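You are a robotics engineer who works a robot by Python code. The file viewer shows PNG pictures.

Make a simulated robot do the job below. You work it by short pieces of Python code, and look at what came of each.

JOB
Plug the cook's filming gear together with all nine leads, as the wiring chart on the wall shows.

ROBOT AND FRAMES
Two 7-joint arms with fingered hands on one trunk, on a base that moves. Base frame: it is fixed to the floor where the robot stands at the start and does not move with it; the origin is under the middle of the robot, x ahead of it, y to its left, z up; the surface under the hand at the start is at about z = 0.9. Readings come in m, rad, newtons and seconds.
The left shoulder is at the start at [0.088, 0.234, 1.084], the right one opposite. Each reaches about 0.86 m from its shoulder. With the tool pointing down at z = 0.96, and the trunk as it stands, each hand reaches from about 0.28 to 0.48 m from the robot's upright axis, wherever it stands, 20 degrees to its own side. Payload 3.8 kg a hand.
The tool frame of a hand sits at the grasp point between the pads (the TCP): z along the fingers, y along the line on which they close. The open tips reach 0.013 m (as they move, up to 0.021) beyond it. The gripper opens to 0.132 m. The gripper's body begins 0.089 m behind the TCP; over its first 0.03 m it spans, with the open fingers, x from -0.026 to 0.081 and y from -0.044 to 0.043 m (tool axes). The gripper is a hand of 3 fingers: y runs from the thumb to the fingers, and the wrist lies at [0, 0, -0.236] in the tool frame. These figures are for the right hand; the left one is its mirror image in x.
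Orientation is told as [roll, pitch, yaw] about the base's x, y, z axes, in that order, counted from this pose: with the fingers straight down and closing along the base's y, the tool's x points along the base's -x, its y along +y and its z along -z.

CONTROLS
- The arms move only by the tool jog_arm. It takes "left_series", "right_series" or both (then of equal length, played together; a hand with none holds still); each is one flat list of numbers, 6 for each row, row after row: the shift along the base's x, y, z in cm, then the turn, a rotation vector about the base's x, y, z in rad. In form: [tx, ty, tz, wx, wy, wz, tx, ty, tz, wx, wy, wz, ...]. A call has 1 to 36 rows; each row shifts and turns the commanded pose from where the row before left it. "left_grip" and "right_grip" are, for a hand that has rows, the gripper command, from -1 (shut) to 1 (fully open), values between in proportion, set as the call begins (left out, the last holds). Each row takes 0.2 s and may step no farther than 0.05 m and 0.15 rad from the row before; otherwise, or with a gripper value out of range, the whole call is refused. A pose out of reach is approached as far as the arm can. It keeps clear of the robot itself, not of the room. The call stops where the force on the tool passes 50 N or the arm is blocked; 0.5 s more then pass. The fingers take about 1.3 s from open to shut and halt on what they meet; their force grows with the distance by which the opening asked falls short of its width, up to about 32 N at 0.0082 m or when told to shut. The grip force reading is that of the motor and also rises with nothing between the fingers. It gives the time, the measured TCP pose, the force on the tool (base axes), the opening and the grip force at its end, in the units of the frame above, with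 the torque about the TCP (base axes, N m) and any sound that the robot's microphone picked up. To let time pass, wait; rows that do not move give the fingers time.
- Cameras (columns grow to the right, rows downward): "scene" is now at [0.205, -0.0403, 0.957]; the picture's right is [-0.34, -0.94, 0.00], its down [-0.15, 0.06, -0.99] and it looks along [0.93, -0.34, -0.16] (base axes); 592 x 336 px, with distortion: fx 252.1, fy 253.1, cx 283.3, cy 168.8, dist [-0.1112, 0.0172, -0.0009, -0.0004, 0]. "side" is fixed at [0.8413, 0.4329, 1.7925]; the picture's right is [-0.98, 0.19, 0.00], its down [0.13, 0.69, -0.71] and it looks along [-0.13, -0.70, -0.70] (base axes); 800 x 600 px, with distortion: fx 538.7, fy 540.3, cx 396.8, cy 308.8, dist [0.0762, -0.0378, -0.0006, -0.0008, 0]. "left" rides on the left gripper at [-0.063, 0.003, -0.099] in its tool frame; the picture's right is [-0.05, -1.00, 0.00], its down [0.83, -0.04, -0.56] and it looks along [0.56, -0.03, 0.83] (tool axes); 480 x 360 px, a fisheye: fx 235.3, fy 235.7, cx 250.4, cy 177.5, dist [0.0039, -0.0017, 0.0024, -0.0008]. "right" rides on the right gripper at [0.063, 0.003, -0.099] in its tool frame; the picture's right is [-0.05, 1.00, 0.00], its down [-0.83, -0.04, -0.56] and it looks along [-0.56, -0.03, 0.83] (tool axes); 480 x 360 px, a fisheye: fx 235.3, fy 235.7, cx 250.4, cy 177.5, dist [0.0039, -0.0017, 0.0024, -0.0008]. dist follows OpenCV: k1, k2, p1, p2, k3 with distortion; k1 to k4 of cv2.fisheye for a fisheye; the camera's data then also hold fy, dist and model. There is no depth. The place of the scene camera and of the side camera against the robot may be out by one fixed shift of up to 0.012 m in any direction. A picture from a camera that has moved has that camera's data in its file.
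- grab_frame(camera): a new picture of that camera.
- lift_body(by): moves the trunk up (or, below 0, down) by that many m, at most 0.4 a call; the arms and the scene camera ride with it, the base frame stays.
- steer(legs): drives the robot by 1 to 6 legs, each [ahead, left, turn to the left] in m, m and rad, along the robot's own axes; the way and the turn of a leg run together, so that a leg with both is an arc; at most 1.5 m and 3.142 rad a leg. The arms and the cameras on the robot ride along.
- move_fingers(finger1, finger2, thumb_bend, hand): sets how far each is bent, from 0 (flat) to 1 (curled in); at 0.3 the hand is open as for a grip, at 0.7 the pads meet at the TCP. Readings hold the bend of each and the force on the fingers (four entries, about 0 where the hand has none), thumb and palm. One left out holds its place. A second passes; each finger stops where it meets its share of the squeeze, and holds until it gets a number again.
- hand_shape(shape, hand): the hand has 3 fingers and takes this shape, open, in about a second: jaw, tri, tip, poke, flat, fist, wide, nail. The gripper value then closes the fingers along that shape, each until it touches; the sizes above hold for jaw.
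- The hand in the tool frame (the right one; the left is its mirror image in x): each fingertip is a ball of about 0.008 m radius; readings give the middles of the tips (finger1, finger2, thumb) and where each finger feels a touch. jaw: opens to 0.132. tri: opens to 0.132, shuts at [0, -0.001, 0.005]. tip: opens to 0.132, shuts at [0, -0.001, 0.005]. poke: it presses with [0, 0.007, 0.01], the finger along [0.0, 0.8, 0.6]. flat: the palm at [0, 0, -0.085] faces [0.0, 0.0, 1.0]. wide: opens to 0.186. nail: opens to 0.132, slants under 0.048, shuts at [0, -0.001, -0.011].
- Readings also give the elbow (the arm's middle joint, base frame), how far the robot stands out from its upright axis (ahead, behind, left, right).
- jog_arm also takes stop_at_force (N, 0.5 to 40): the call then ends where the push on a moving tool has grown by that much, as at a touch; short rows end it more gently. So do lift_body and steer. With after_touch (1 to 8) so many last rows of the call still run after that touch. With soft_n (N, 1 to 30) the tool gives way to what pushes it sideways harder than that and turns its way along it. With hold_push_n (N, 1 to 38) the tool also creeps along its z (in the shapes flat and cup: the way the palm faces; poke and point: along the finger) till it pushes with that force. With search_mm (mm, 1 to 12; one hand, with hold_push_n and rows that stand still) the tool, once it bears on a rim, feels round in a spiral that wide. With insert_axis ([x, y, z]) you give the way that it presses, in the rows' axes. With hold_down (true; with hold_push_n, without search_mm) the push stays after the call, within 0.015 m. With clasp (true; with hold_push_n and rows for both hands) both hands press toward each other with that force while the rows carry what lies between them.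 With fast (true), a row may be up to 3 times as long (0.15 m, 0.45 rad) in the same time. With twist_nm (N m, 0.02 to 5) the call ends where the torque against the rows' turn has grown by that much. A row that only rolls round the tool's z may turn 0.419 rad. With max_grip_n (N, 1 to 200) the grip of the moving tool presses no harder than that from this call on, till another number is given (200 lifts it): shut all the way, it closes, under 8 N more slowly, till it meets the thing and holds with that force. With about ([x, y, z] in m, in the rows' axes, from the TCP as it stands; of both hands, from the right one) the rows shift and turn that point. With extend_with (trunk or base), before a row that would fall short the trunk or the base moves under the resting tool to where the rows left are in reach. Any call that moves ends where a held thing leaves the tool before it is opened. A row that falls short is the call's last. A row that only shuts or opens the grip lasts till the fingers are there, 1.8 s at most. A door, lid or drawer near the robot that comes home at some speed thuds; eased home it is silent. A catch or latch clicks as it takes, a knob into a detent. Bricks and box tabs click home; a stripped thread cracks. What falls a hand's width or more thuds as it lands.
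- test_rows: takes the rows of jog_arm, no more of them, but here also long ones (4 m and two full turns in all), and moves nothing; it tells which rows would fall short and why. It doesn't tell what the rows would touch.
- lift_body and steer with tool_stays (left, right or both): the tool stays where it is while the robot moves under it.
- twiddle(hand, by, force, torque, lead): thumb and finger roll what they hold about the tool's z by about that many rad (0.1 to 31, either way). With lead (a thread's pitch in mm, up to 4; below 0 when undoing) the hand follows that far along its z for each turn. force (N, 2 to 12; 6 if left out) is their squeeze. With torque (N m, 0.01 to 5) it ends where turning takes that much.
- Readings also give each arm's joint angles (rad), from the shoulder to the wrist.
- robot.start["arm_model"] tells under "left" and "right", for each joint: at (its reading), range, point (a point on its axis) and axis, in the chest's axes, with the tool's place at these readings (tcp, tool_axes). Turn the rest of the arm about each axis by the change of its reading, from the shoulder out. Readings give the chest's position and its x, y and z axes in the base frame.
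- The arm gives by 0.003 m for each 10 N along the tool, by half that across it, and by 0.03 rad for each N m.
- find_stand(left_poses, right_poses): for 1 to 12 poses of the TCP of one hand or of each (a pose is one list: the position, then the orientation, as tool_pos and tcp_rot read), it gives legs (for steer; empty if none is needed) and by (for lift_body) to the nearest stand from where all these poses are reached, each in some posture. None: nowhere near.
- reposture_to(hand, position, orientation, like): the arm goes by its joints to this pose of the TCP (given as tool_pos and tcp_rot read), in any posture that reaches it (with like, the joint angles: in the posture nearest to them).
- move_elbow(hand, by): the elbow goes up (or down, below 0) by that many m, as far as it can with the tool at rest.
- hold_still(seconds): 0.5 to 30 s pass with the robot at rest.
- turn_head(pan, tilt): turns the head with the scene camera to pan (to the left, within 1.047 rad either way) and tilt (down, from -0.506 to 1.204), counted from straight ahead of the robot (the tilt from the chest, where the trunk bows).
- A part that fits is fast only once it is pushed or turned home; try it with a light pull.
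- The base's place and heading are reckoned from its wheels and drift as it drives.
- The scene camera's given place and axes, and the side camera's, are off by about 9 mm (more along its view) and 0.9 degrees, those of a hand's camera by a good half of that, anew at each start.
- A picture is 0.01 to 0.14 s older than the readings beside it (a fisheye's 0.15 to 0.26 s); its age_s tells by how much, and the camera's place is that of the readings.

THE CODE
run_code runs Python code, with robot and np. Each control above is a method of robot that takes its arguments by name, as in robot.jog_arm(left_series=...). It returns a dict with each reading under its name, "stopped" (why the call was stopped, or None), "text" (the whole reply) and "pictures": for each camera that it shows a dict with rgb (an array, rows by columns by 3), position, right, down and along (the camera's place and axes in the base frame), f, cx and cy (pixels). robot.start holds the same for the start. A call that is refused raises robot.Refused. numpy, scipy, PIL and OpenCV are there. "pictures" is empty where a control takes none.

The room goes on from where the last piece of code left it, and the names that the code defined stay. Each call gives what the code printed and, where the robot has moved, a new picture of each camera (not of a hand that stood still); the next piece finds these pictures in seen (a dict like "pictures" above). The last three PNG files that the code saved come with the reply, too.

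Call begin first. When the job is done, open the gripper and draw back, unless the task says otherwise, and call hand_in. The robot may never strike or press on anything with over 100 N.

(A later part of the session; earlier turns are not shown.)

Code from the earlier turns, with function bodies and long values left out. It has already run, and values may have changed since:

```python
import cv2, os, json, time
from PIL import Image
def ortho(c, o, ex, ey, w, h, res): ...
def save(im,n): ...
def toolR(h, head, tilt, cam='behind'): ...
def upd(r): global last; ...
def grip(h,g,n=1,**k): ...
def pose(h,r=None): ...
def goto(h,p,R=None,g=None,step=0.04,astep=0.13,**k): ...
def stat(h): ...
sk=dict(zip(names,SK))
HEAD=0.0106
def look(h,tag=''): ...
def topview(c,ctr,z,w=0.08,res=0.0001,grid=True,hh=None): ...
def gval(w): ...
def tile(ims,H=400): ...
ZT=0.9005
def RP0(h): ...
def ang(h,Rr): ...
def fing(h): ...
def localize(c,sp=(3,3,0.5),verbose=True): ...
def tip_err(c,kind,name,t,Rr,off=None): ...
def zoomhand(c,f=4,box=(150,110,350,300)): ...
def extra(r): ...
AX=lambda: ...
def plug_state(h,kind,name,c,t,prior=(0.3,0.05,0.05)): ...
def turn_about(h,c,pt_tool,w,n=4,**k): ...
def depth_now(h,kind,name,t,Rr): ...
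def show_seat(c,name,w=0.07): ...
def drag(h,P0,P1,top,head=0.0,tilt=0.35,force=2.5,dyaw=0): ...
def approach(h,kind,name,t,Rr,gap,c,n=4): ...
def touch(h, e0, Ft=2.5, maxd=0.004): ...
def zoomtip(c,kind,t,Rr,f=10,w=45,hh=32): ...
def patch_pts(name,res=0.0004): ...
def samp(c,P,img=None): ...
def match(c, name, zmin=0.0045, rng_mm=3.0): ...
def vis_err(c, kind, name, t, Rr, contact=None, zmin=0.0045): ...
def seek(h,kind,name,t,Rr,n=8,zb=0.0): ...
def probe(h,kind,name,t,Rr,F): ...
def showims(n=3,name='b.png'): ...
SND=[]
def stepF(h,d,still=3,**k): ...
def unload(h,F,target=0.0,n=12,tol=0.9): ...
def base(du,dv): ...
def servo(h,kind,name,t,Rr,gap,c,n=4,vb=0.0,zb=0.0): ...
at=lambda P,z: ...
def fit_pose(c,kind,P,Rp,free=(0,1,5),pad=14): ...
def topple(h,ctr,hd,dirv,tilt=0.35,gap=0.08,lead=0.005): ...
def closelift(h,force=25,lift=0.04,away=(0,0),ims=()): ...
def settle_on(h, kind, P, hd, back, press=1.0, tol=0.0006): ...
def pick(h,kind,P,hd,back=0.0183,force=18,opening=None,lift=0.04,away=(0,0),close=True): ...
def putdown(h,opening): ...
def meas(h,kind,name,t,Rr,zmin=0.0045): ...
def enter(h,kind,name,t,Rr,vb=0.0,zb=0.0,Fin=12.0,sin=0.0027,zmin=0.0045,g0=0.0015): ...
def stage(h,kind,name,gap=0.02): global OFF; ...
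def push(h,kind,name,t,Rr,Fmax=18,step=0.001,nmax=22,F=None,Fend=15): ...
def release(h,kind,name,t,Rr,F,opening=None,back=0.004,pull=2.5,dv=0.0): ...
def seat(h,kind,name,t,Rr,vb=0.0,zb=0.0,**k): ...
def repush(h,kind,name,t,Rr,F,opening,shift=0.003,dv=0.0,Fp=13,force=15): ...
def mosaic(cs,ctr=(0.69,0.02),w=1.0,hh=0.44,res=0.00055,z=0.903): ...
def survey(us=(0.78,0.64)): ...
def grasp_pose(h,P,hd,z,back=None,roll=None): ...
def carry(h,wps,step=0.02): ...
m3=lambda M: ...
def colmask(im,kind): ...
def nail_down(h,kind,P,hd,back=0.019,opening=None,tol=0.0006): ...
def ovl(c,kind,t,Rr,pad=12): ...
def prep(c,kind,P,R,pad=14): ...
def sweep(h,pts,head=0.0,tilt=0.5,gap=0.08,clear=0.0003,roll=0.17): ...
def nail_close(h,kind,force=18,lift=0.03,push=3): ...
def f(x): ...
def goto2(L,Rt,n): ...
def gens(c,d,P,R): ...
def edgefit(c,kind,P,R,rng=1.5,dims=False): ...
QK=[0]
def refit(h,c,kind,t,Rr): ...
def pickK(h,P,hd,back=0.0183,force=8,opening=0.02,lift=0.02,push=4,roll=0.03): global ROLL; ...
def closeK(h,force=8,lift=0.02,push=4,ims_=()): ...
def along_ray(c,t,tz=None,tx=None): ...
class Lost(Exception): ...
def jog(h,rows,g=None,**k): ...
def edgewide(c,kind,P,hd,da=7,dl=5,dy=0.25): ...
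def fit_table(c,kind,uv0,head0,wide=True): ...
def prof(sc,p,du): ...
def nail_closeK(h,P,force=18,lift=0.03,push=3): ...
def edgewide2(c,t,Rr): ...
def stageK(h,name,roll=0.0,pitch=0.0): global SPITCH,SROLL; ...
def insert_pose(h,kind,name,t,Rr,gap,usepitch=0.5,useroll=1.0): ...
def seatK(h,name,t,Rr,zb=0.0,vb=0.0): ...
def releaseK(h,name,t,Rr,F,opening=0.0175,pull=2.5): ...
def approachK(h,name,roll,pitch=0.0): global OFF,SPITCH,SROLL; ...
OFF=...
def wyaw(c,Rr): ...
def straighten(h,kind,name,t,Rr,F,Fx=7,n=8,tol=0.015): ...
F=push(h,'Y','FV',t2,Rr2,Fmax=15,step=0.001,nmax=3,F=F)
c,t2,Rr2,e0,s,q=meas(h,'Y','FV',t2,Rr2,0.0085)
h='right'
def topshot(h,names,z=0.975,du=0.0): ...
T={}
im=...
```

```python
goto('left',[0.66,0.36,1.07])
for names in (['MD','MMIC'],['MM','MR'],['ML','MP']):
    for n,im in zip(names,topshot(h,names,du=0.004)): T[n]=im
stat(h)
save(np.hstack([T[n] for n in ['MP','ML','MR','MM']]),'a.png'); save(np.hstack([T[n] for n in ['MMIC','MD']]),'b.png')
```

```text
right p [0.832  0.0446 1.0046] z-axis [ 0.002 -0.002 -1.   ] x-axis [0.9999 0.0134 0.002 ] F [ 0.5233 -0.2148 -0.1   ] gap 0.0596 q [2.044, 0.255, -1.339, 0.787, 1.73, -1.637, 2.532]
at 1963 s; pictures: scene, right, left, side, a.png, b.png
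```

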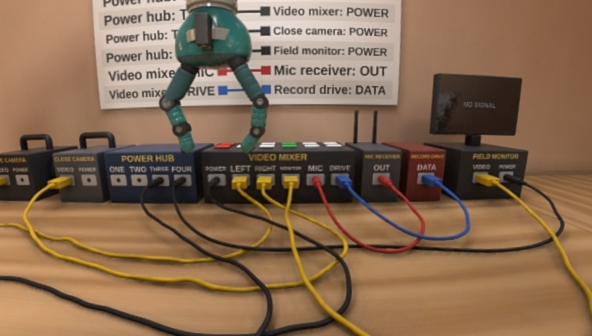

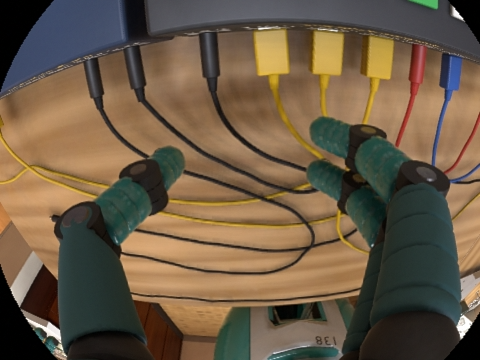

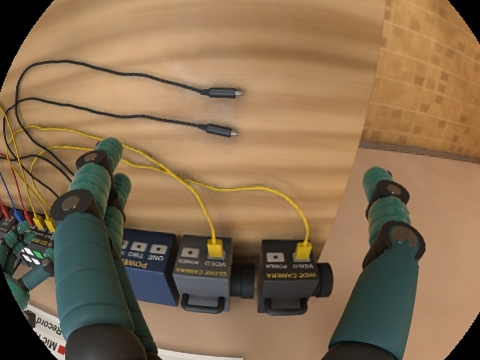

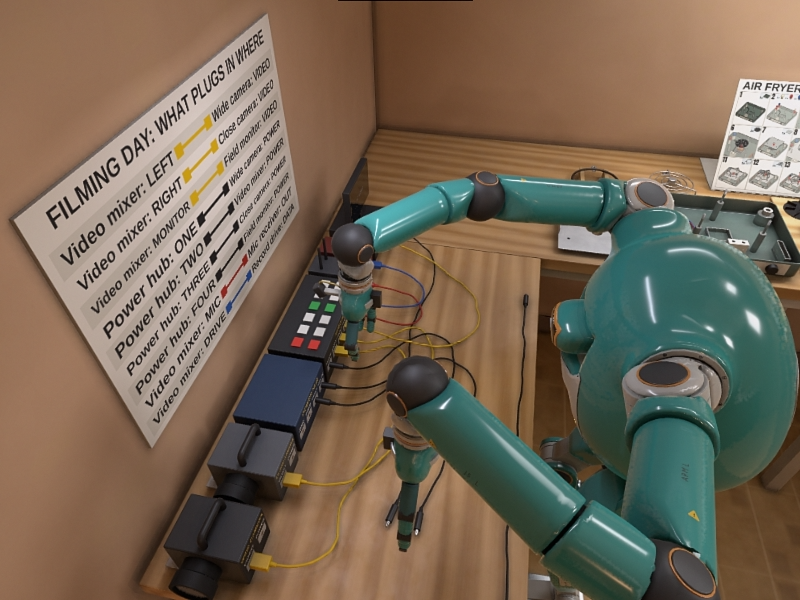

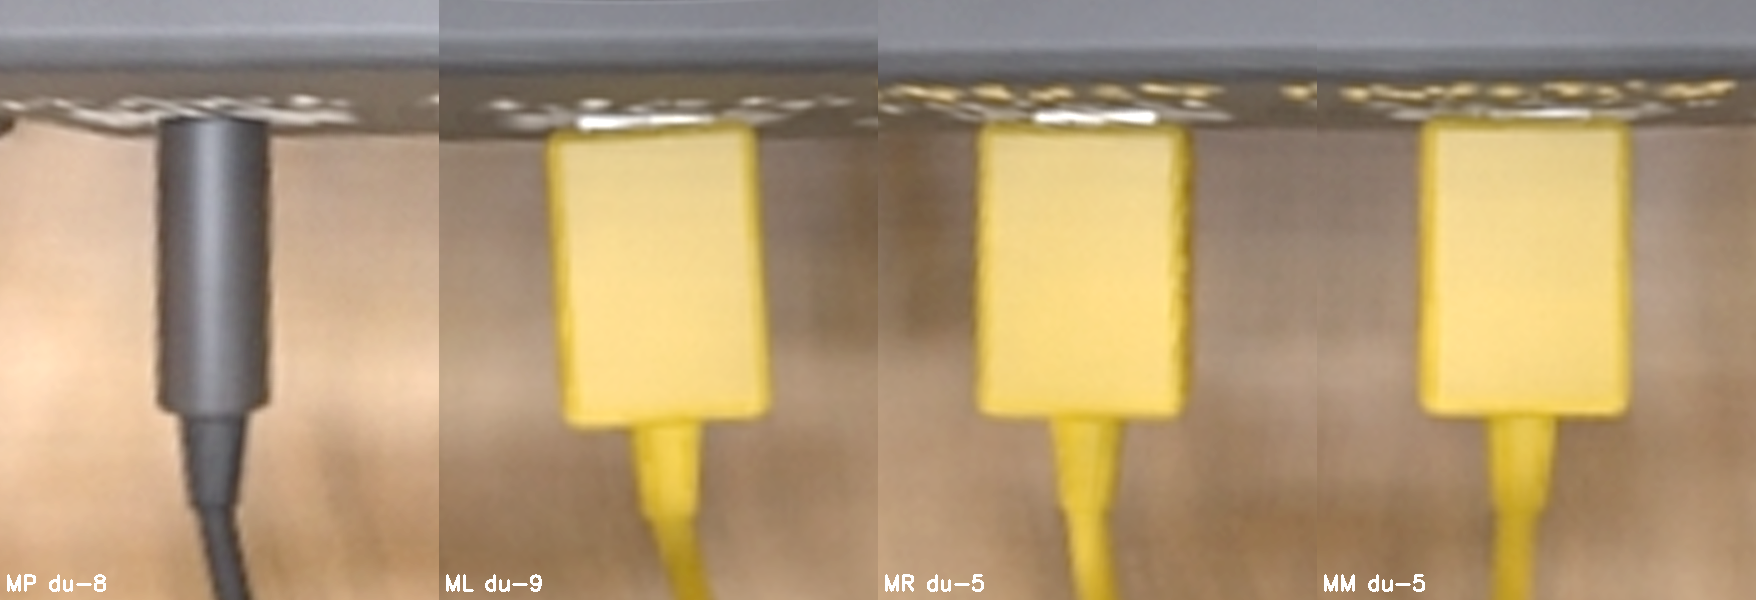

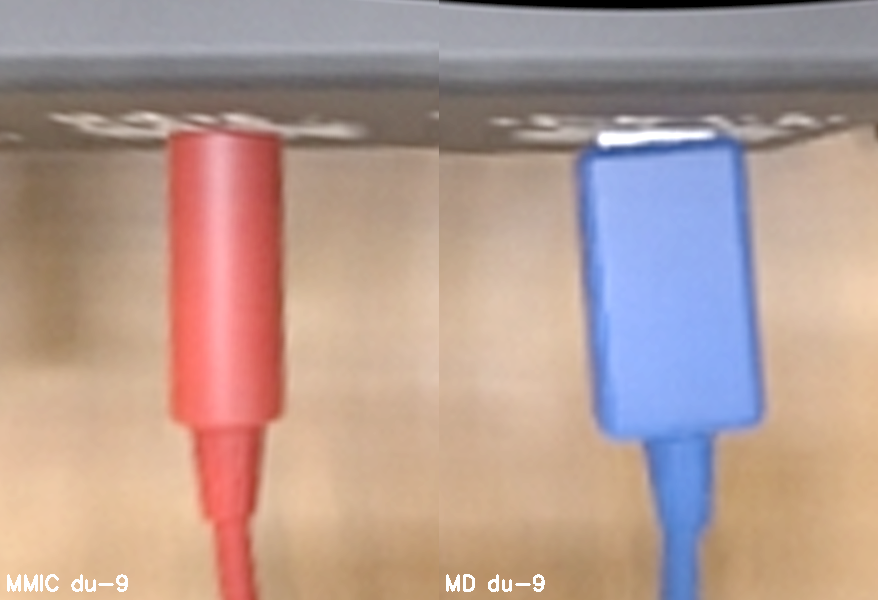

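```python
goto('right',[0.74,-0.08,1.06],toolR('right',-1.6,0)); goto('right',[0.68,-0.20,1.07],toolR('right',0,0),g=1.0)
goto('left',[0.68,0.25,1.07]); base(0,0.18)
h='left'; goto(h,[0.68,0.34,1.0],toolR(h,0,0)); cl=look(h)
P2,hd2,_=fit_table(cl,'K',[0.703,0.345],1.45); P3,hd3,_=fit_table(cl,'K',[0.654,0.345],1.55); print(P2,hd2,P3,hd3)
um=(P2[0]+P3[0])/2-0.001
sweep(h,[[um,P3[1]-0.017],[um-0.058,P3[1]-0.017]],tilt=0.3,roll=0.1)
upd(robot.hand_shape(shape='nail',hand=h)); goto(h,[0.68,0.33,1.0],toolR(h,1.2,0),g=gval(0.045)); cl=look(h)
save(topview(cl,[0.68,0.32],ZT+0.005,w=0.2,res=0.0003,hh=0.22),'a.png')
```

```text
base None [0.2784 0.1416 0.    ] -0.387
[0.705  0.341  0.9064] 1.3901884129735866 [0.6558 0.3448 0.9064] 1.5658479464613158
STOPPED: stopped in row 5 (left hand): the force on the tool changed by as much as was asked; the commanded pose now lies on the row's line, as far along as the tool got
STOPPED: stopped in row 3 (left hand): the force on the tool changed by as much as was asked; the commanded pose now lies on the row's line, as far along as the tool got
ball [0.6795 0.3279 0.9151]
at 1989 s; pictures: scene, right, left, side, a.png
```

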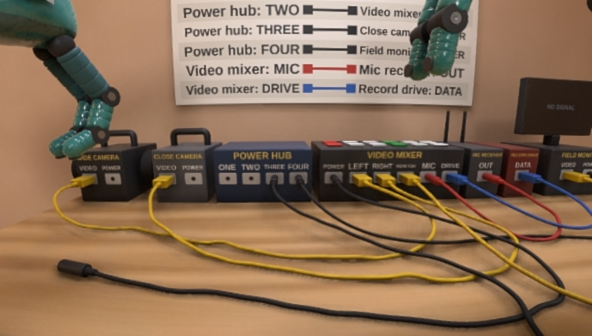

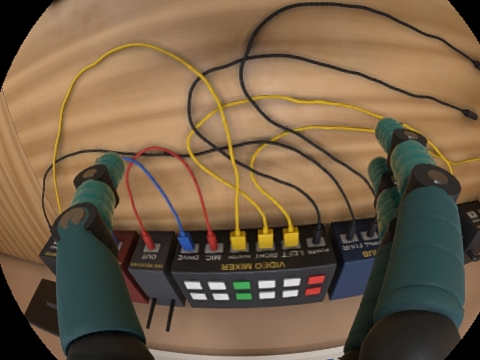

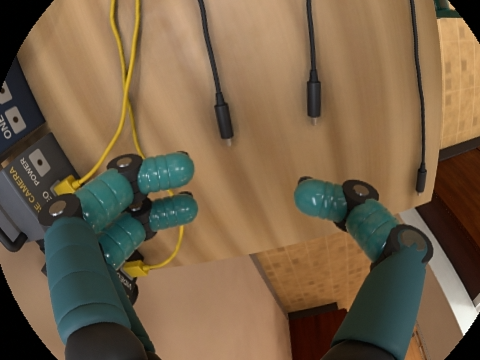

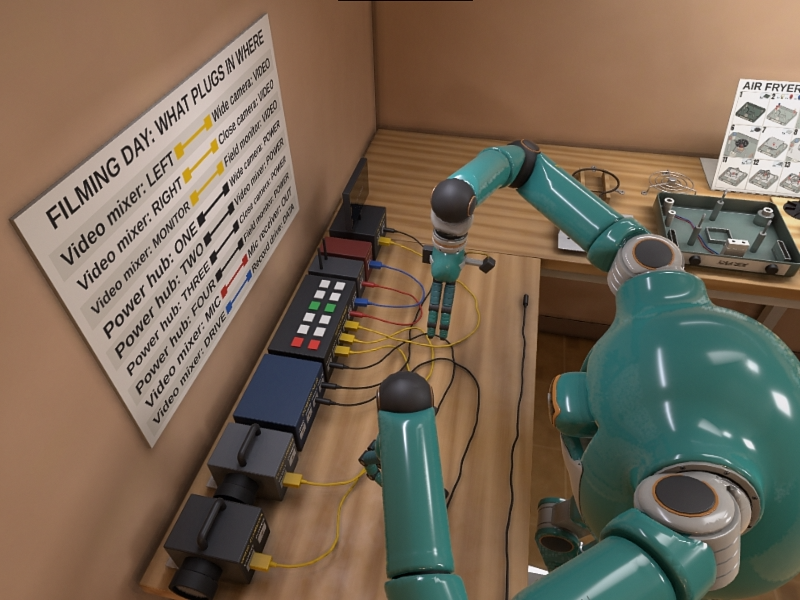

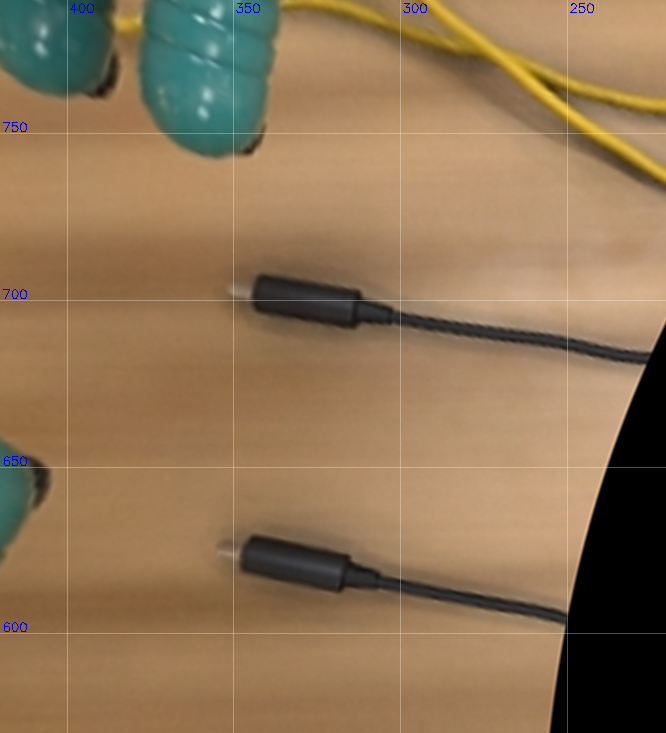

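```python
P,hd,_=fit_table(cl,'K',[0.702,0.343],1.4); print(P,hd); ROLL=0
c,P,hd=nail_down(h,'K',P,hd,back=0.0188,opening=0.02)
assert c['tcp'][2]<0.9
c=nail_closeK(h,P); save(np.array(Image.open('a.png')),'c.png')
carry(h,[(0.75,0.30,0.975,0.8),(0.80,0.235,0.98,0.3)]); fing(h)
t,Rr=approachK(h,'H2',-0.25)
```

```text
[0.702  0.342  0.9064] 1.3990299317176806
err [1.9 1. ] z 0.9070 Fz 0.2
err [-0.2 -0.3] z 0.9076 Fz -0.6
STOPPED: stopped in row 10 (left hand): the force on the tool changed by as much as was asked; the commanded pose now lies on the row's line, as far along as the tool got
z 0.8967 t0 [18.4315  0.3548 -9.6039] Fz 0.4
left gap 0.0192 gf 0.1 ff [0.0, 0.0, 0.0, 0.1, 0.5, 0.0] tips [[-0.0117, 0.0179, -0.0113], [0.0117, 0.0184, -0.0115], [0.0, -0.0185, -0.0118]] F [1.0602 1.0936 0.4   ] M [-0.0339  0.0292  0.    ]
z closed 0.8972
left gap 0.0078 gf 5.1 ff [2.7, 2.5, 0.0, 0.0, 3.8, 0.0] tips [[-0.0119, 0.0108, -0.0108], [0.012, 0.0105, -0.0115], [0.0001, -0.0138, -0.0121]] F [0.0537 0.1308 2.5   ] M [-0.0161 -0.0393  0.    ]
left gap 0.0064 gf 18.2 ff [6.5, 6.8, 0.1, 0.0, 13.7, 0.0] tips [[-0.0116, 0.0105, -0.0111], [0.0112, 0.0095, -0.0109], [-0.0002, -0.012, -0.013]] F [ 0.8168 -1.1759  0.3   ] M [0.0461 0.0193 0.02  ]
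t0 [18.6  0.3 -9.2] fit@-8 [20.8 -1.5 -8. ] tz from tx -10.5 yaw 0.025 q 0.54
inhand [19.4915 -1.5421 -9.2332]
left p [0.7995 0.2359 0.9771] z-axis [-0.0019 -0.0006 -1.    ] x-axis [ 0.9558  0.294  -0.002 ] F [-0.2549  0.8689  0.2   ] gap 0.0064 q [1.686, 0.764, -1.033, 1.51, 1.534, -1.77, -0.18]
left gap 0.0064 gf 18.2 ff [6.5, 6.7, 0.1, 0.0, 13.6, 0.1] tips [[-0.0116, 0.0105, -0.0111], [0.0112, 0.0095, -0.0109], [-0.0002, -0.012, -0.013]] F [-0.2549  0.8689  0.2   ] M [ 0.0185  0.0077 -0.01  ]
Traceback (most recent call last):
  File "code166", line 6, in <module>
    t,Rr=approachK(h,'H2',-0.25)
         ~~~~~~~~~^^^^^^^^^^^^^^
  File "code145", line 9, in approachK
    p,R=insert_pose(h,'K',name,H['t'],H['Rr'],0.035); goto(h,p+[0,0,0.025],R,step=0.02); c=look(h); off=localize(c)
                                                                                                        ~~~~~~~~^^^
  File "code24", line 13, in localize
    if verbose: print('seen',[names[k] for k,_ in o],'off',off*1000,'rot',s.x[3:],'res',np.abs(s.fun[:2*len(o)]).max()*0.15)
                              ~~~~~^^^
IndexError: list index out of range
at 2009 s; pictures: scene, left, side, a.png, c.png
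```

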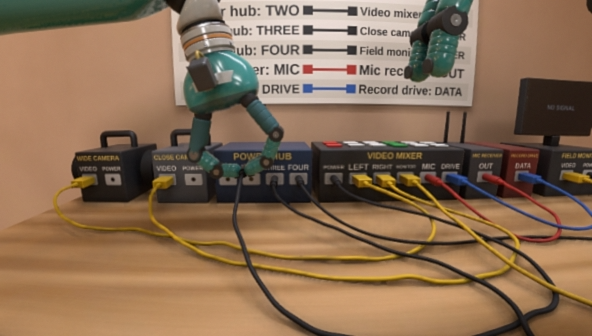

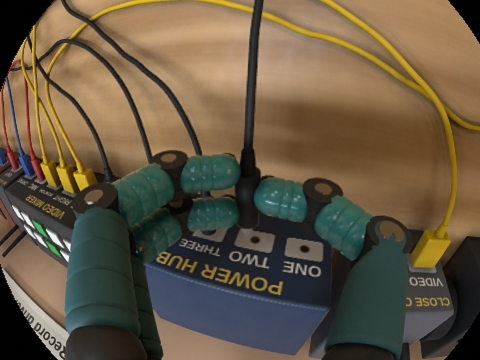

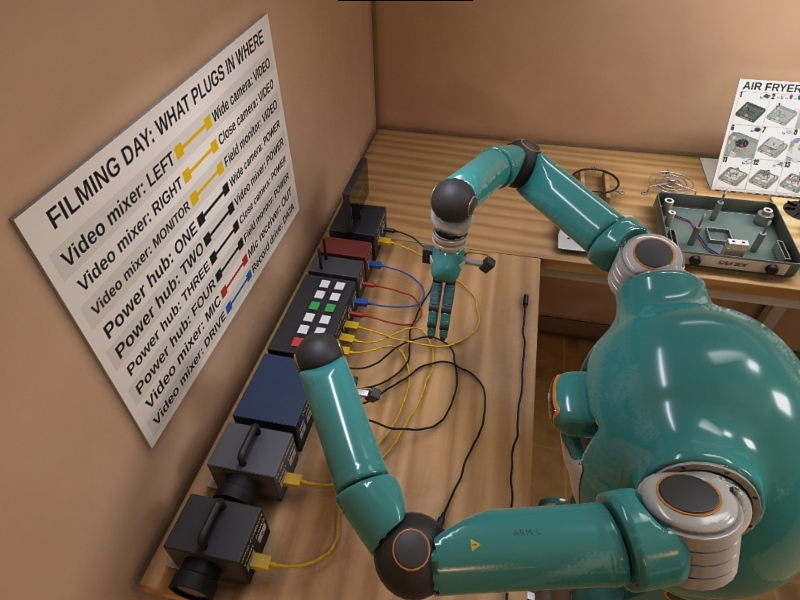

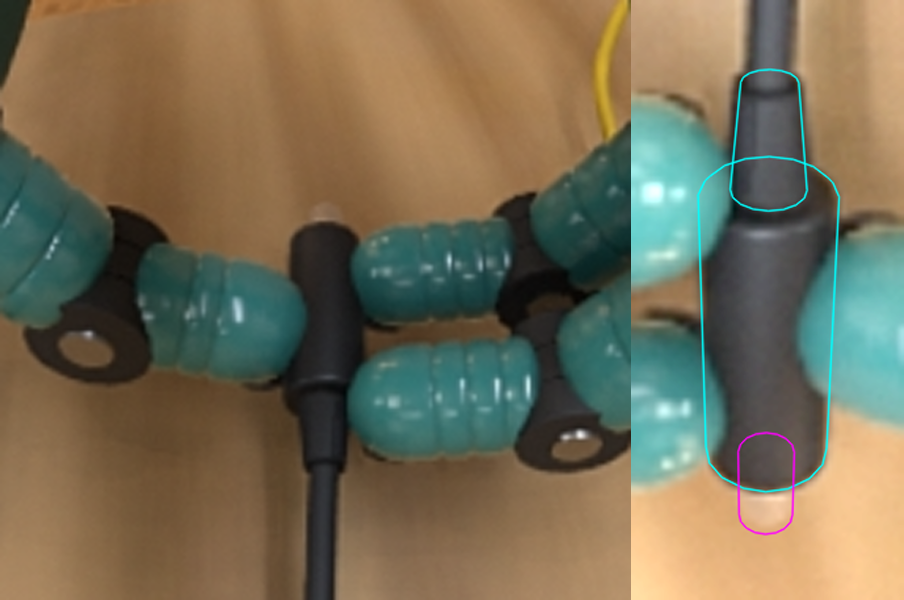

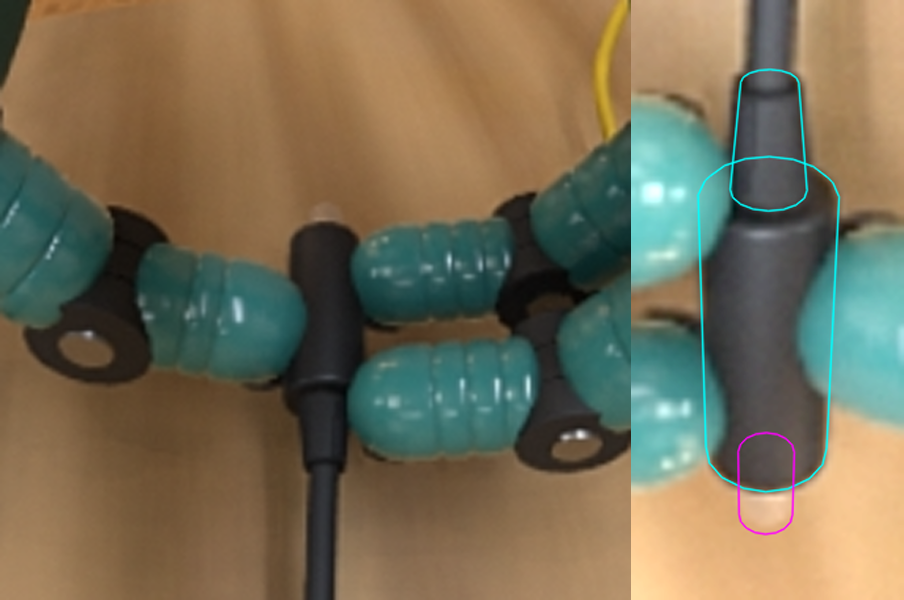

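```python
names=list(sk); print(names)
c=look(h); off=localize(c); print(off)
```

```text
['WV', 'WP', 'CV', 'CP', 'H1', 'H2', 'H3', 'H4', 'MP', 'ML', 'MR', 'MM', 'MMIC', 'MD', 'ROUT', 'DATA', 'FV', 'FP']
seen ['H2', 'H1'] off [-1.9962 -0.003  -0.0924] rot [-0.0473  0.0594  0.3086] res 0.044589243929380025
[-0.002  -0.     -0.0001]
at 2009 s; pictures: scene, side
```

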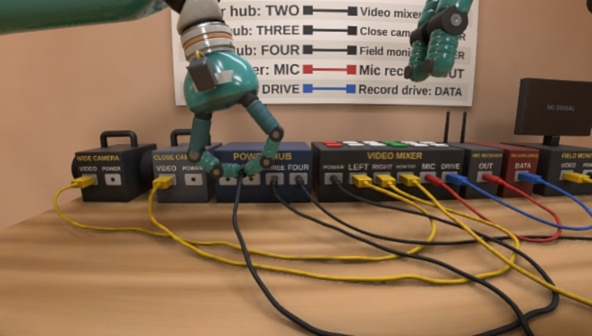

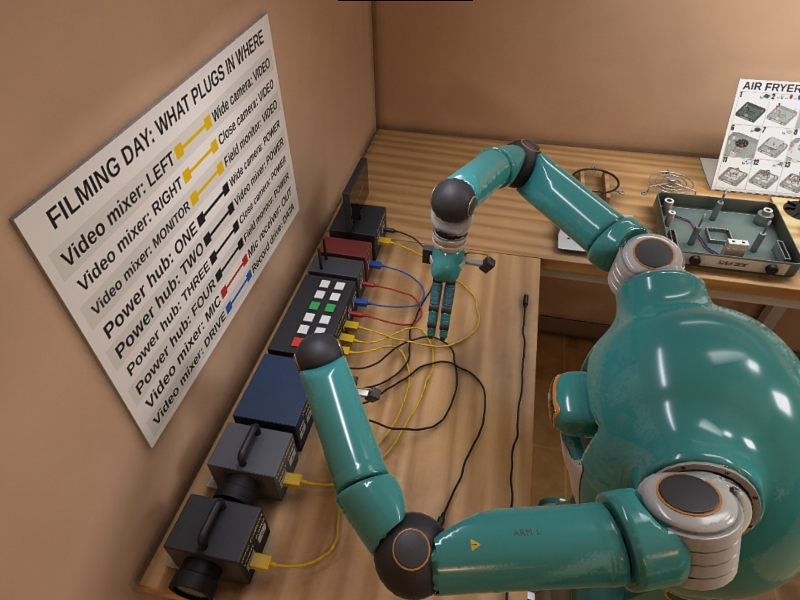

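```python
h='left'; OFF=np.array([-0.002,0,0]); t,Rr=stageK(h,'H2',roll=-0.25)
```

```text
before [18.8 -1.4 -9.2] yaw 0.025 q 0.53
seen ['H2', 'H1'] off [-2.5145 -1.0603  0.1795] rot [-0.0393 -0.0728  0.0295] res 0.028883156311337643
inhand [18.424  -1.4672 -9.2332] [0.     0.     0.0286]
servo err [-21.12  -0.9    1.72] q 0.97
servo err [-6.63  0.75 -0.07] q 0.95
e [-6.8  0.5 -0. ] s -6.8 q 0.95 qk 0.44 [ 0.1  0.4 -0. ]
left gap 0.0058 gf 12.5 ff [5.0, 4.0, 0.1, 0.1, 9.3, 0.1] tips [[-0.0116, 0.0105, -0.0111], [0.0112, 0.0095, -0.0109], [0.0002, -0.0132, -0.0117]] F [ 0.7615 -0.0068 -0.4   ] M [ 0.0116 -0.0277 -0.03  ]
at 2013 s; pictures: scene, left, side, a.png
```

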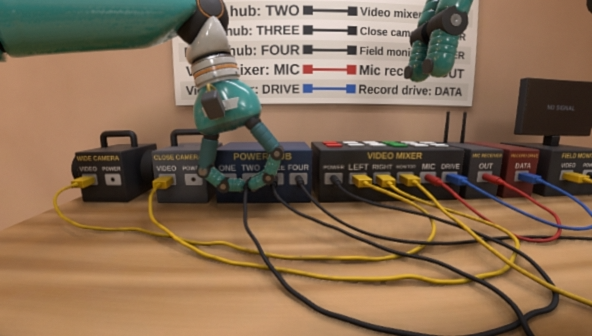

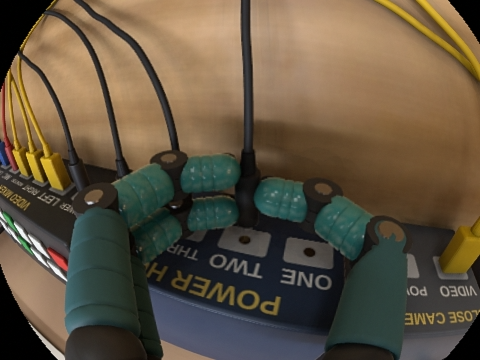

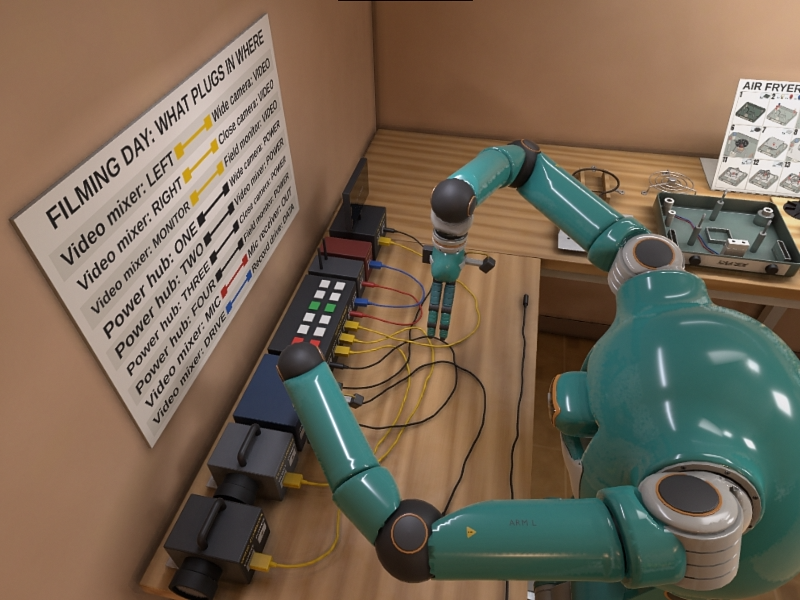

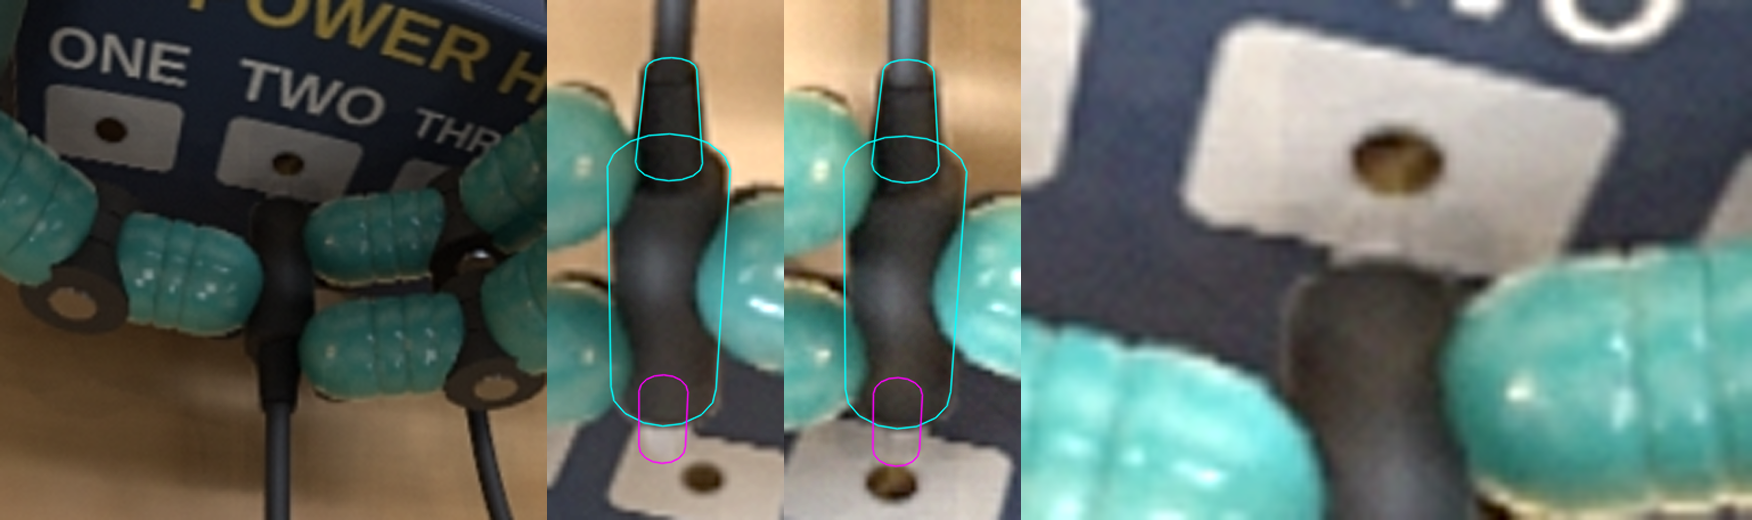

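```python
t2,Rr2,F=seatK(h,'H2',t,Rr,vb=-0.0003,zb=0.0003)
```

```text
free F [ 0.   0.1 -0.3] e [-6.7  0.5  0. ] s -6.7 q 0.95 slip [0.1 0.4] yaw 0.02
free F [ 0.4  0.4 -0.2] e [-2.  -0.7  0.3] s -1.6 q 0.94 slip [0.1 0.3] yaw 0.02
free F [-1.3  0.1  0.1] e [ 0.3 -0.5  0. ] s 0.3 q 0.93 slip [0.2 0.1] yaw 0.03
cont F [-2.6  0.  -0.2] e [ 0.8 -0.7  0.7] s 1.6 q 0.92 slip [0.  0.1] yaw 0.03
cont F [-3.3  0.3  0.8] e [ 1.1 -0.7  0.2] s 1.4 q 0.93 slip [ 0.2 -0. ] yaw 0.04
cont F [-3.9 -0.   1.8] e [ 1.3 -0.5  0.4] s 1.8 q 0.92 slip [0.1 0. ] yaw 0.03
cont F [-5.1 -0.6  1.7] e [ 3.  -0.7 -0.3] s 2.7 q 0.91 slip [-0.   0.1] yaw 0.03
cont F [-6.8  0.3  1.6] e [ 2.1 -0.1  0.6] s 2.8 q 0.90 slip [ 0.  -0.4] yaw 0.05
cont F [-7.5  0.2  1.4] e [ 2.6 -0.4  0.2] s 2.8 q 0.90 slip [ 0.1 -0.6] yaw 0.06
entered False
left gap 0.005 gf 18.3 ff [7.4, 8.2, 0.0, 0.0, 16.2, 0.0] tips [[-0.0116, 0.0105, -0.0111], [0.0109, 0.0096, -0.0107], [0.0002, -0.0132, -0.0117]] F [-8.8164  0.8663  1.2   ] M [ 0.0163 -0.0907  0.02  ]
after: e [ 2.6 -0.4  0.2] s 2.9 q 0.94 qk 0.44 [ 0.1 -0.5 -0. ] []
left gap 0.005 gf 18.2 ff [7.6, 8.2, 0.0, 0.0, 16.3, 0.1] tips [[-0.0116, 0.0105, -0.0111], [0.0109, 0.0096, -0.0107], [0.0002, -0.0132, -0.0117]] F [-6.5469  0.6229  1.7   ] M [ 0.0332 -0.1053  0.05  ]
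at 2025 s; pictures: scene, left, side, b.png, a.png
```

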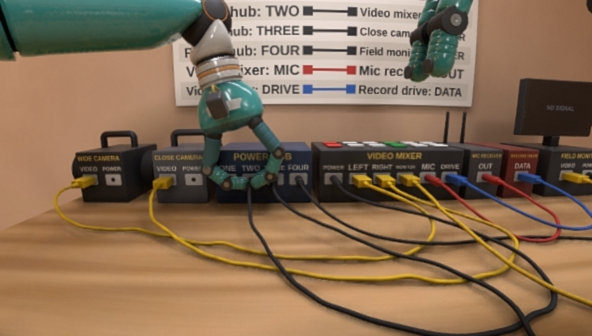

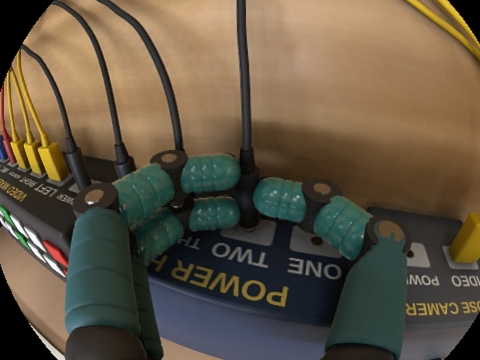

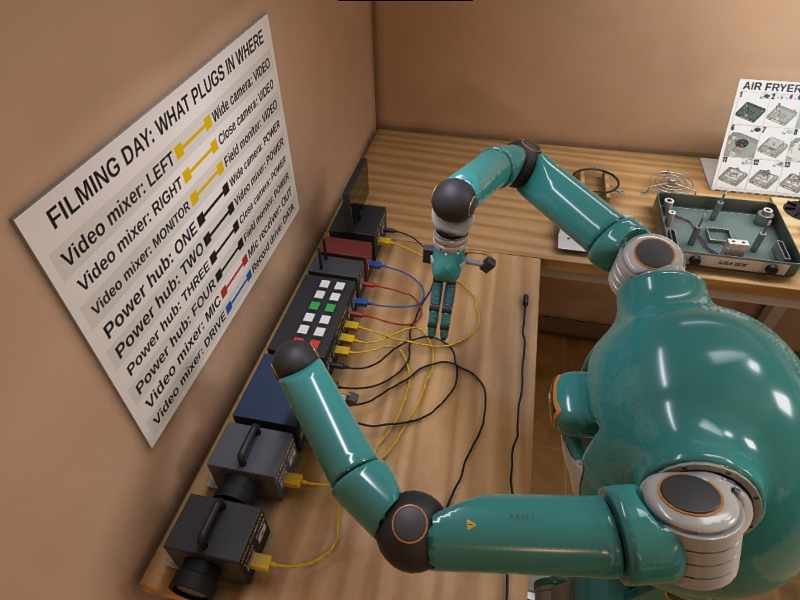

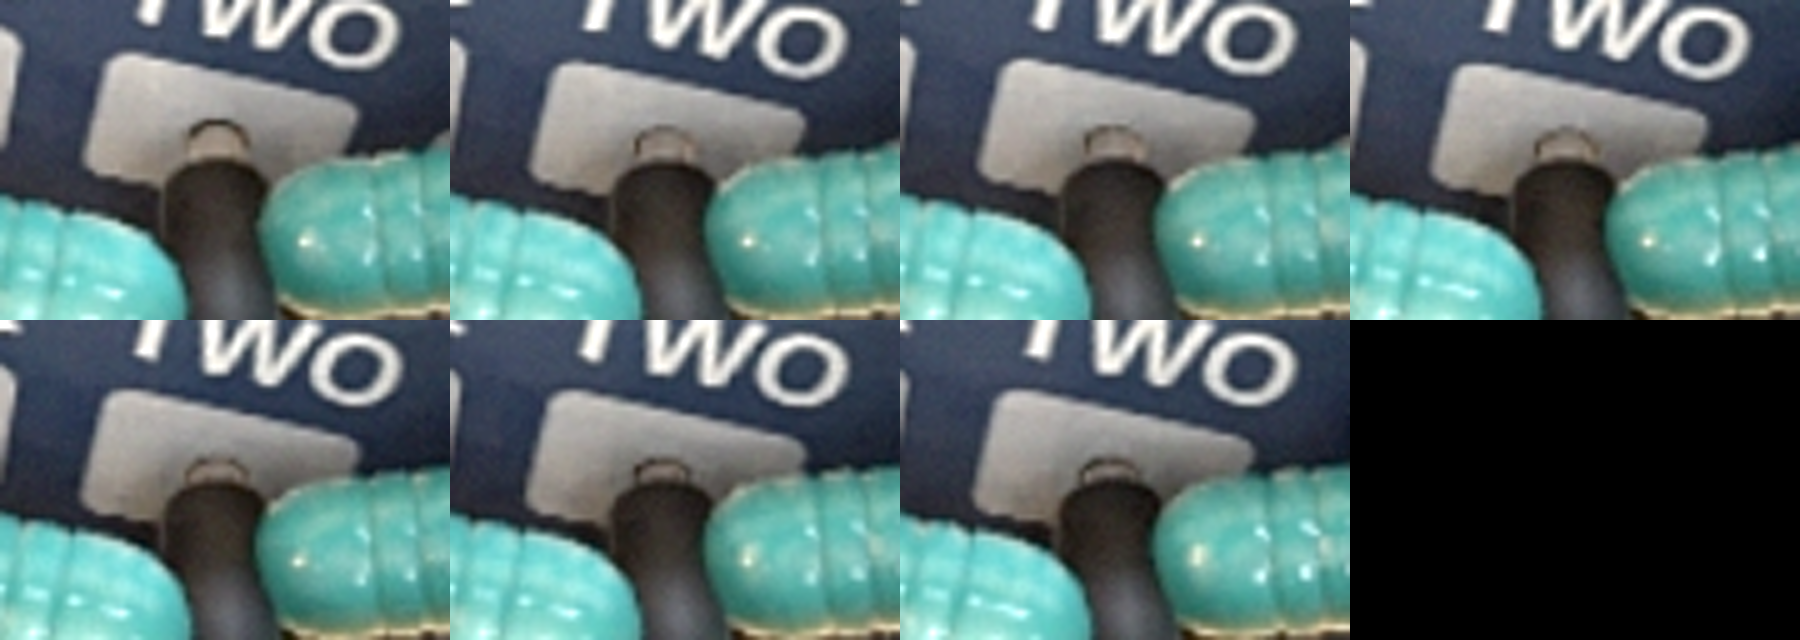

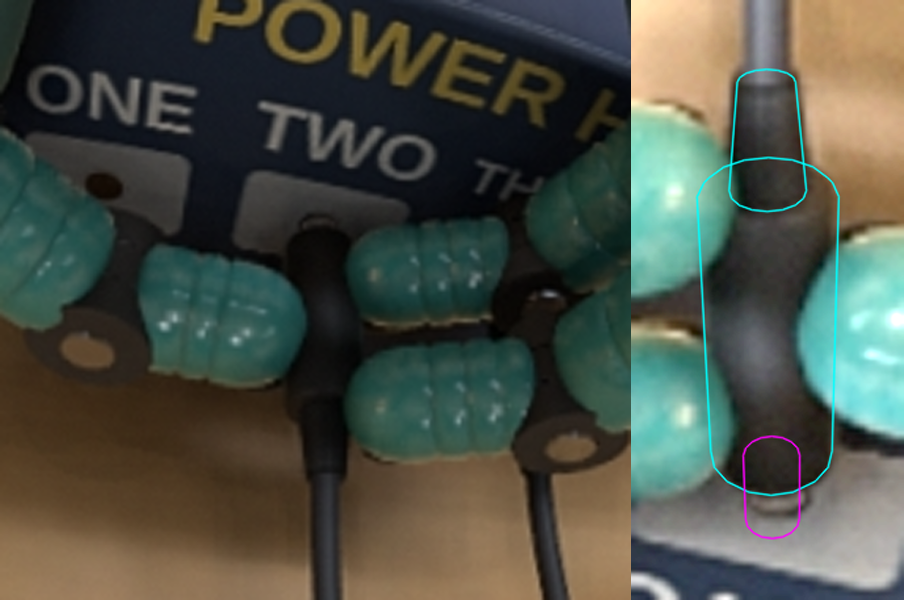

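```python
grip(h,-1,max_grip_n=20); F=push(h,'K','H2',t,Rr,Fmax=15,Fend=12,nmax=14)
c,t2,Rr2,e0,s,q=meas(h,'K','H2',t,Rr,0.0085); print('after: e',np.round(e0*1000,1),'s %.1f q %.2f qk %.2f'%(s*1000,q,QK[0]),np.round((t2-t)*1000,1),SND); save(tile([zoomhand(c),ovl(c,'K',t2,Rr2)],600),'a.png'); fing(h)
```

```text
tip [2.4 0.  0.9] F [-9.  0.  1.] M [-0.   -0.08  0.04] ff [8.7, 8.6] 17.7
tip [2.6 0.2 1.1] F [-9.8 -0.6  0.8] M [ 0.04 -0.11  0.03] ff [9.0, 8.5] 17.5
tip [ 3.1 -1.   0.7] F [-11.3  -0.1   1.3] M [-0.01 -0.11  0.08] ff [9.1, 8.9] 18.0
tip [ 3.6 -1.4  1.1] F [-12.4   0.9   0.9] M [-0.02 -0.1   0.1 ] ff [9.5, 7.7] 18.4
    ['heard: snap']
tip [ 6.9 -0.7  1. ] F [-9.3  1.2  0.9] M [-0.01 -0.09  0.03] ff [9.3, 7.8] 18.2
tip [ 7.4 -0.6  1.2] F [-9.9  1.2 -0. ] M [ 0.   -0.14  0.  ] ff [9.4, 8.4] 18.3
tip [ 8.2 -0.6  1.2] F [-12.3   1.2   0.6] M [ 0.01 -0.16  0.  ] ff [9.5, 9.1] 18.2
after: e [8.  0.1 0.9] s 9.0 q 0.91 qk 0.54 [-0.5 -0.5  0. ] ['heard: snap']
left gap 0.0049 gf 19.8 ff [9.5, 9.2, 0.1, 0.0, 18.0, 0.1] tips [[-0.0116, 0.0105, -0.0111], [0.0109, 0.0096, -0.0107], [0.0002, -0.0132, -0.0117]] F [-11.6161   0.5629  -0.4   ] M [-0.0014 -0.1523 -0.01  ]
at 2032 s; pictures: scene, left, side, a.png
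```

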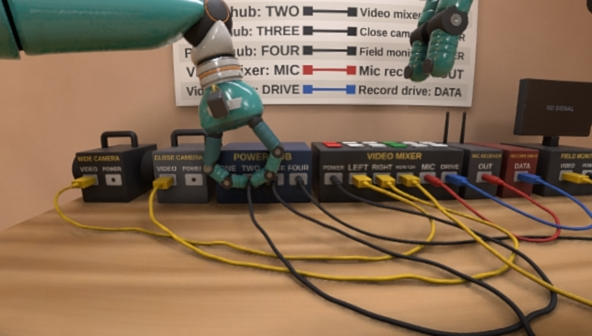

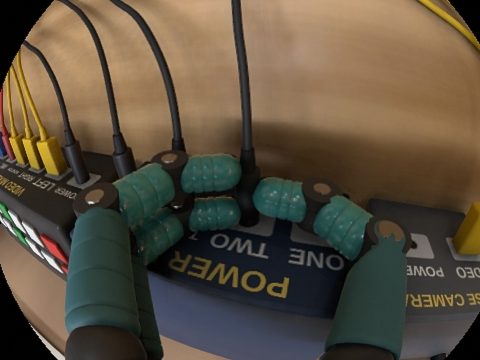

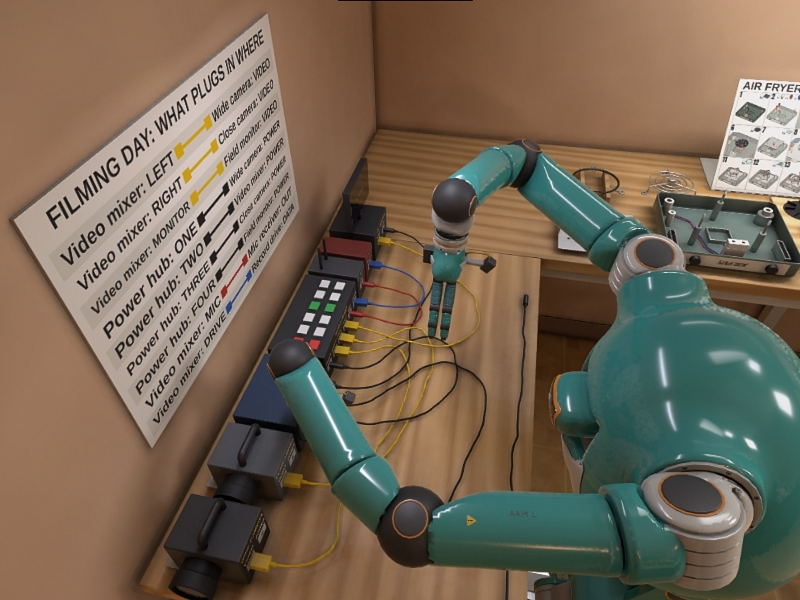

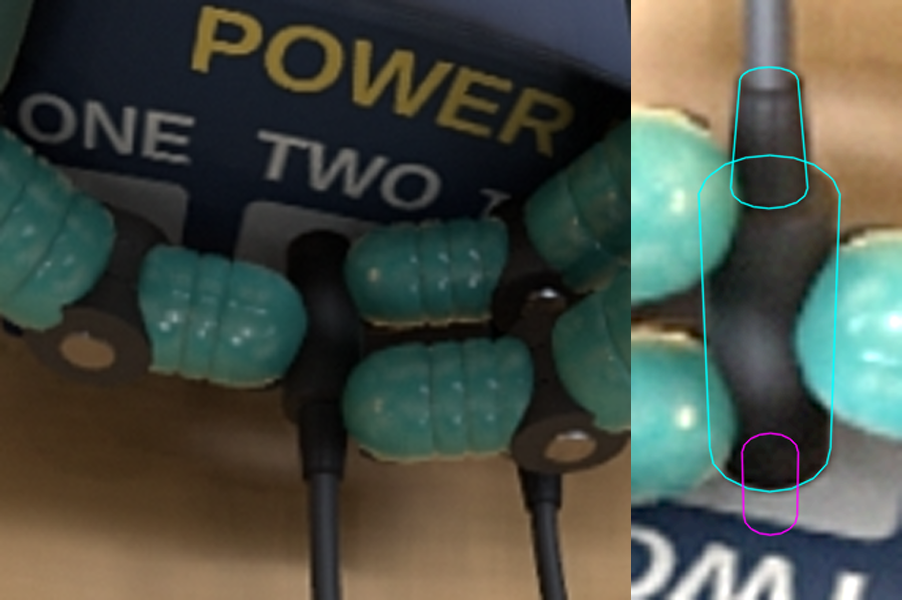

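```python
F=push(h,'K','H2',t2,Rr2,Fmax=14.5,Fend=14.5,nmax=3,F=F)
c,t2,Rr2,e0,s,q=meas(h,'K','H2',t2,Rr2,0.0085); print('s %.1f'%(s*1000)); fing(h)
im=releaseK(h,'H2',t2,Rr2,F,opening=0.02); save(tile([im],600),'a.png')
```

```text
tip [7.9 0.1 1. ] F [-14.9   2.2   0.2] M [ 0.   -0.24  0.02] ff [9.4, 9.7] 19.1
s 9.0
left gap 0.005 gf 20.1 ff [9.5, 9.5, 0.1, 0.0, 19.3, 0.1] tips [[-0.0116, 0.0105, -0.0111], [0.0109, 0.0096, -0.0107], [0.0002, -0.0132, -0.0117]] F [-14.7796   2.1668   0.    ] M [-0.0321 -0.2085 -0.02  ]
unloaded F [ 2.4 -1.2  1.2]
pulled: s 9.1
unloaded F [0.4 1.  0.7]
left gap 0.0197 gf 0.1 ff [0.0, 0.0, 0.0, 0.1, 0.0, 0.1] tips [[-0.0117, 0.0179, -0.0101], [0.0117, 0.0177, -0.0108], [-0.0001, -0.0196, -0.0117]] F [ 0.3993  0.6005 -0.1   ] M [-0.0169  0.0146  0.01  ]
released: e [7.9 0.6 0.8] s 8.8 q 0.94
at 2045 s; pictures: scene, left, side, a.png
```

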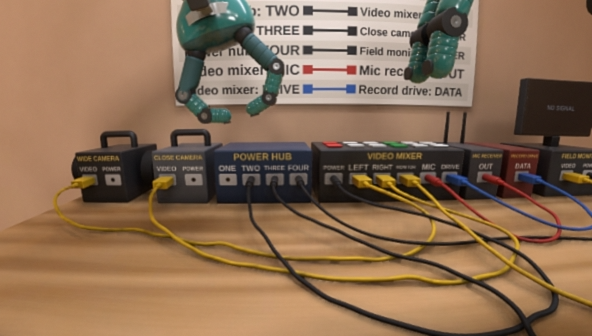

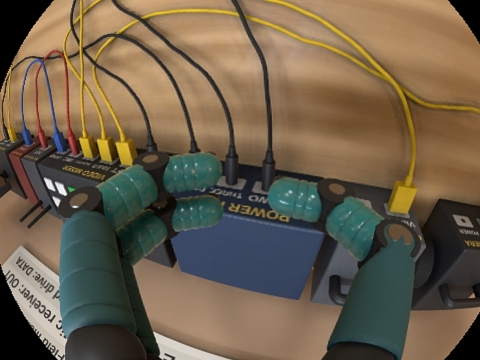

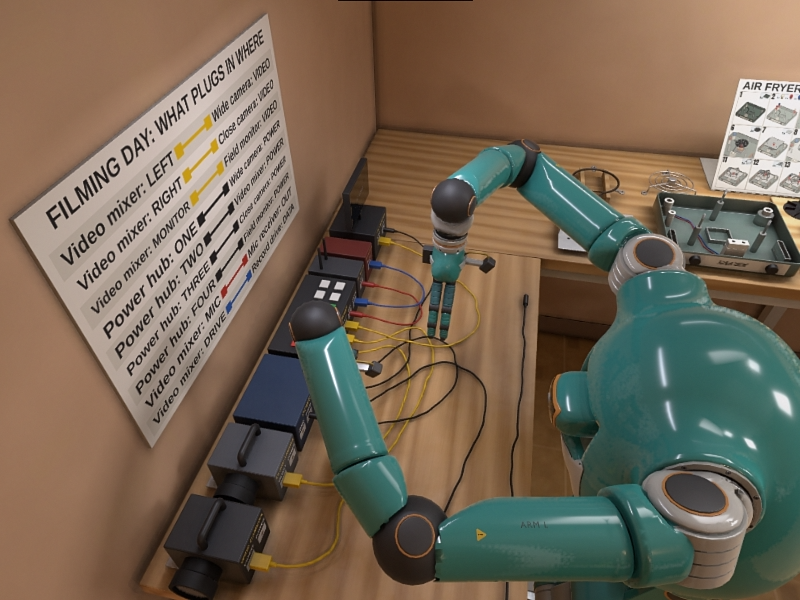

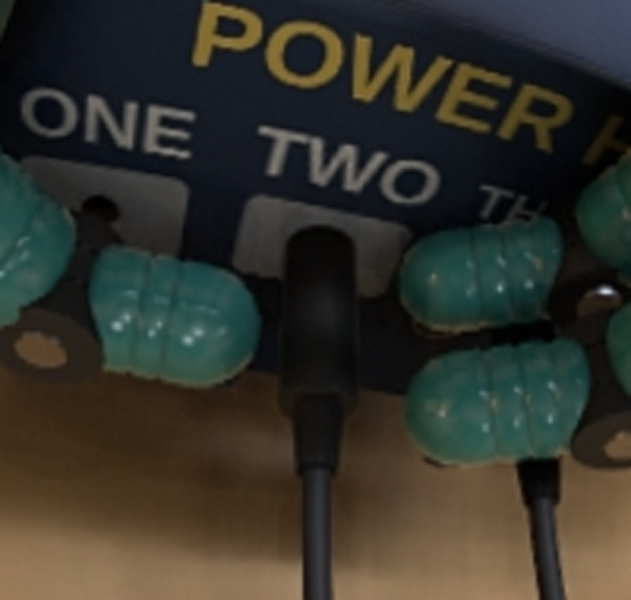

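```python
h='left'
p=pose(h)[0]; goto(h,[0.80,0.24,1.06],toolR(h,0,0))
upd(robot.hand_shape(shape='jaw',hand=h)); grip(h,gval(0.06))
r=goto(h,[0.80,0.24,1.06],toolR(h,1.5,0)); print(r['stopped'])
r=goto(h,[0.80,0.24,1.06],toolR(h,3.1,0)); print(r['stopped']); stat(h)
out=[]
out+=topshot(h,['H4','H3'],du=0.004)
out+=topshot(h,['H2'],du=0.004)
out+=topshot(h,['CV'],du=0.004)
save(np.hstack(out),'a.png')
out2=topshot(h,['WV'],du=0.004); save(np.hstack(out2),'b.png'); stat(h)
```

```text
None
None
left p [0.8    0.2429 1.0617] z-axis [-0.0029  0.0041 -1.    ] x-axis [-0.9993  0.036   0.003 ] F [-0.4227 -0.2851  0.2   ] gap 0.0596 q [2.051, 0.871, -1.361, 1.438, 1.864, -1.667, 2.559]
left p [0.8285 0.4554 1.0069] z-axis [-0.    -0.003 -1.   ] x-axis [-1.     0.008 -0.   ] F [-0.1157  0.2768  0.    ] gap 0.0597 q [1.833, 1.243, -1.388, 1.415, 1.787, -1.59, 2.133]
at 2070 s; pictures: scene, left, side, a.png, b.png
```

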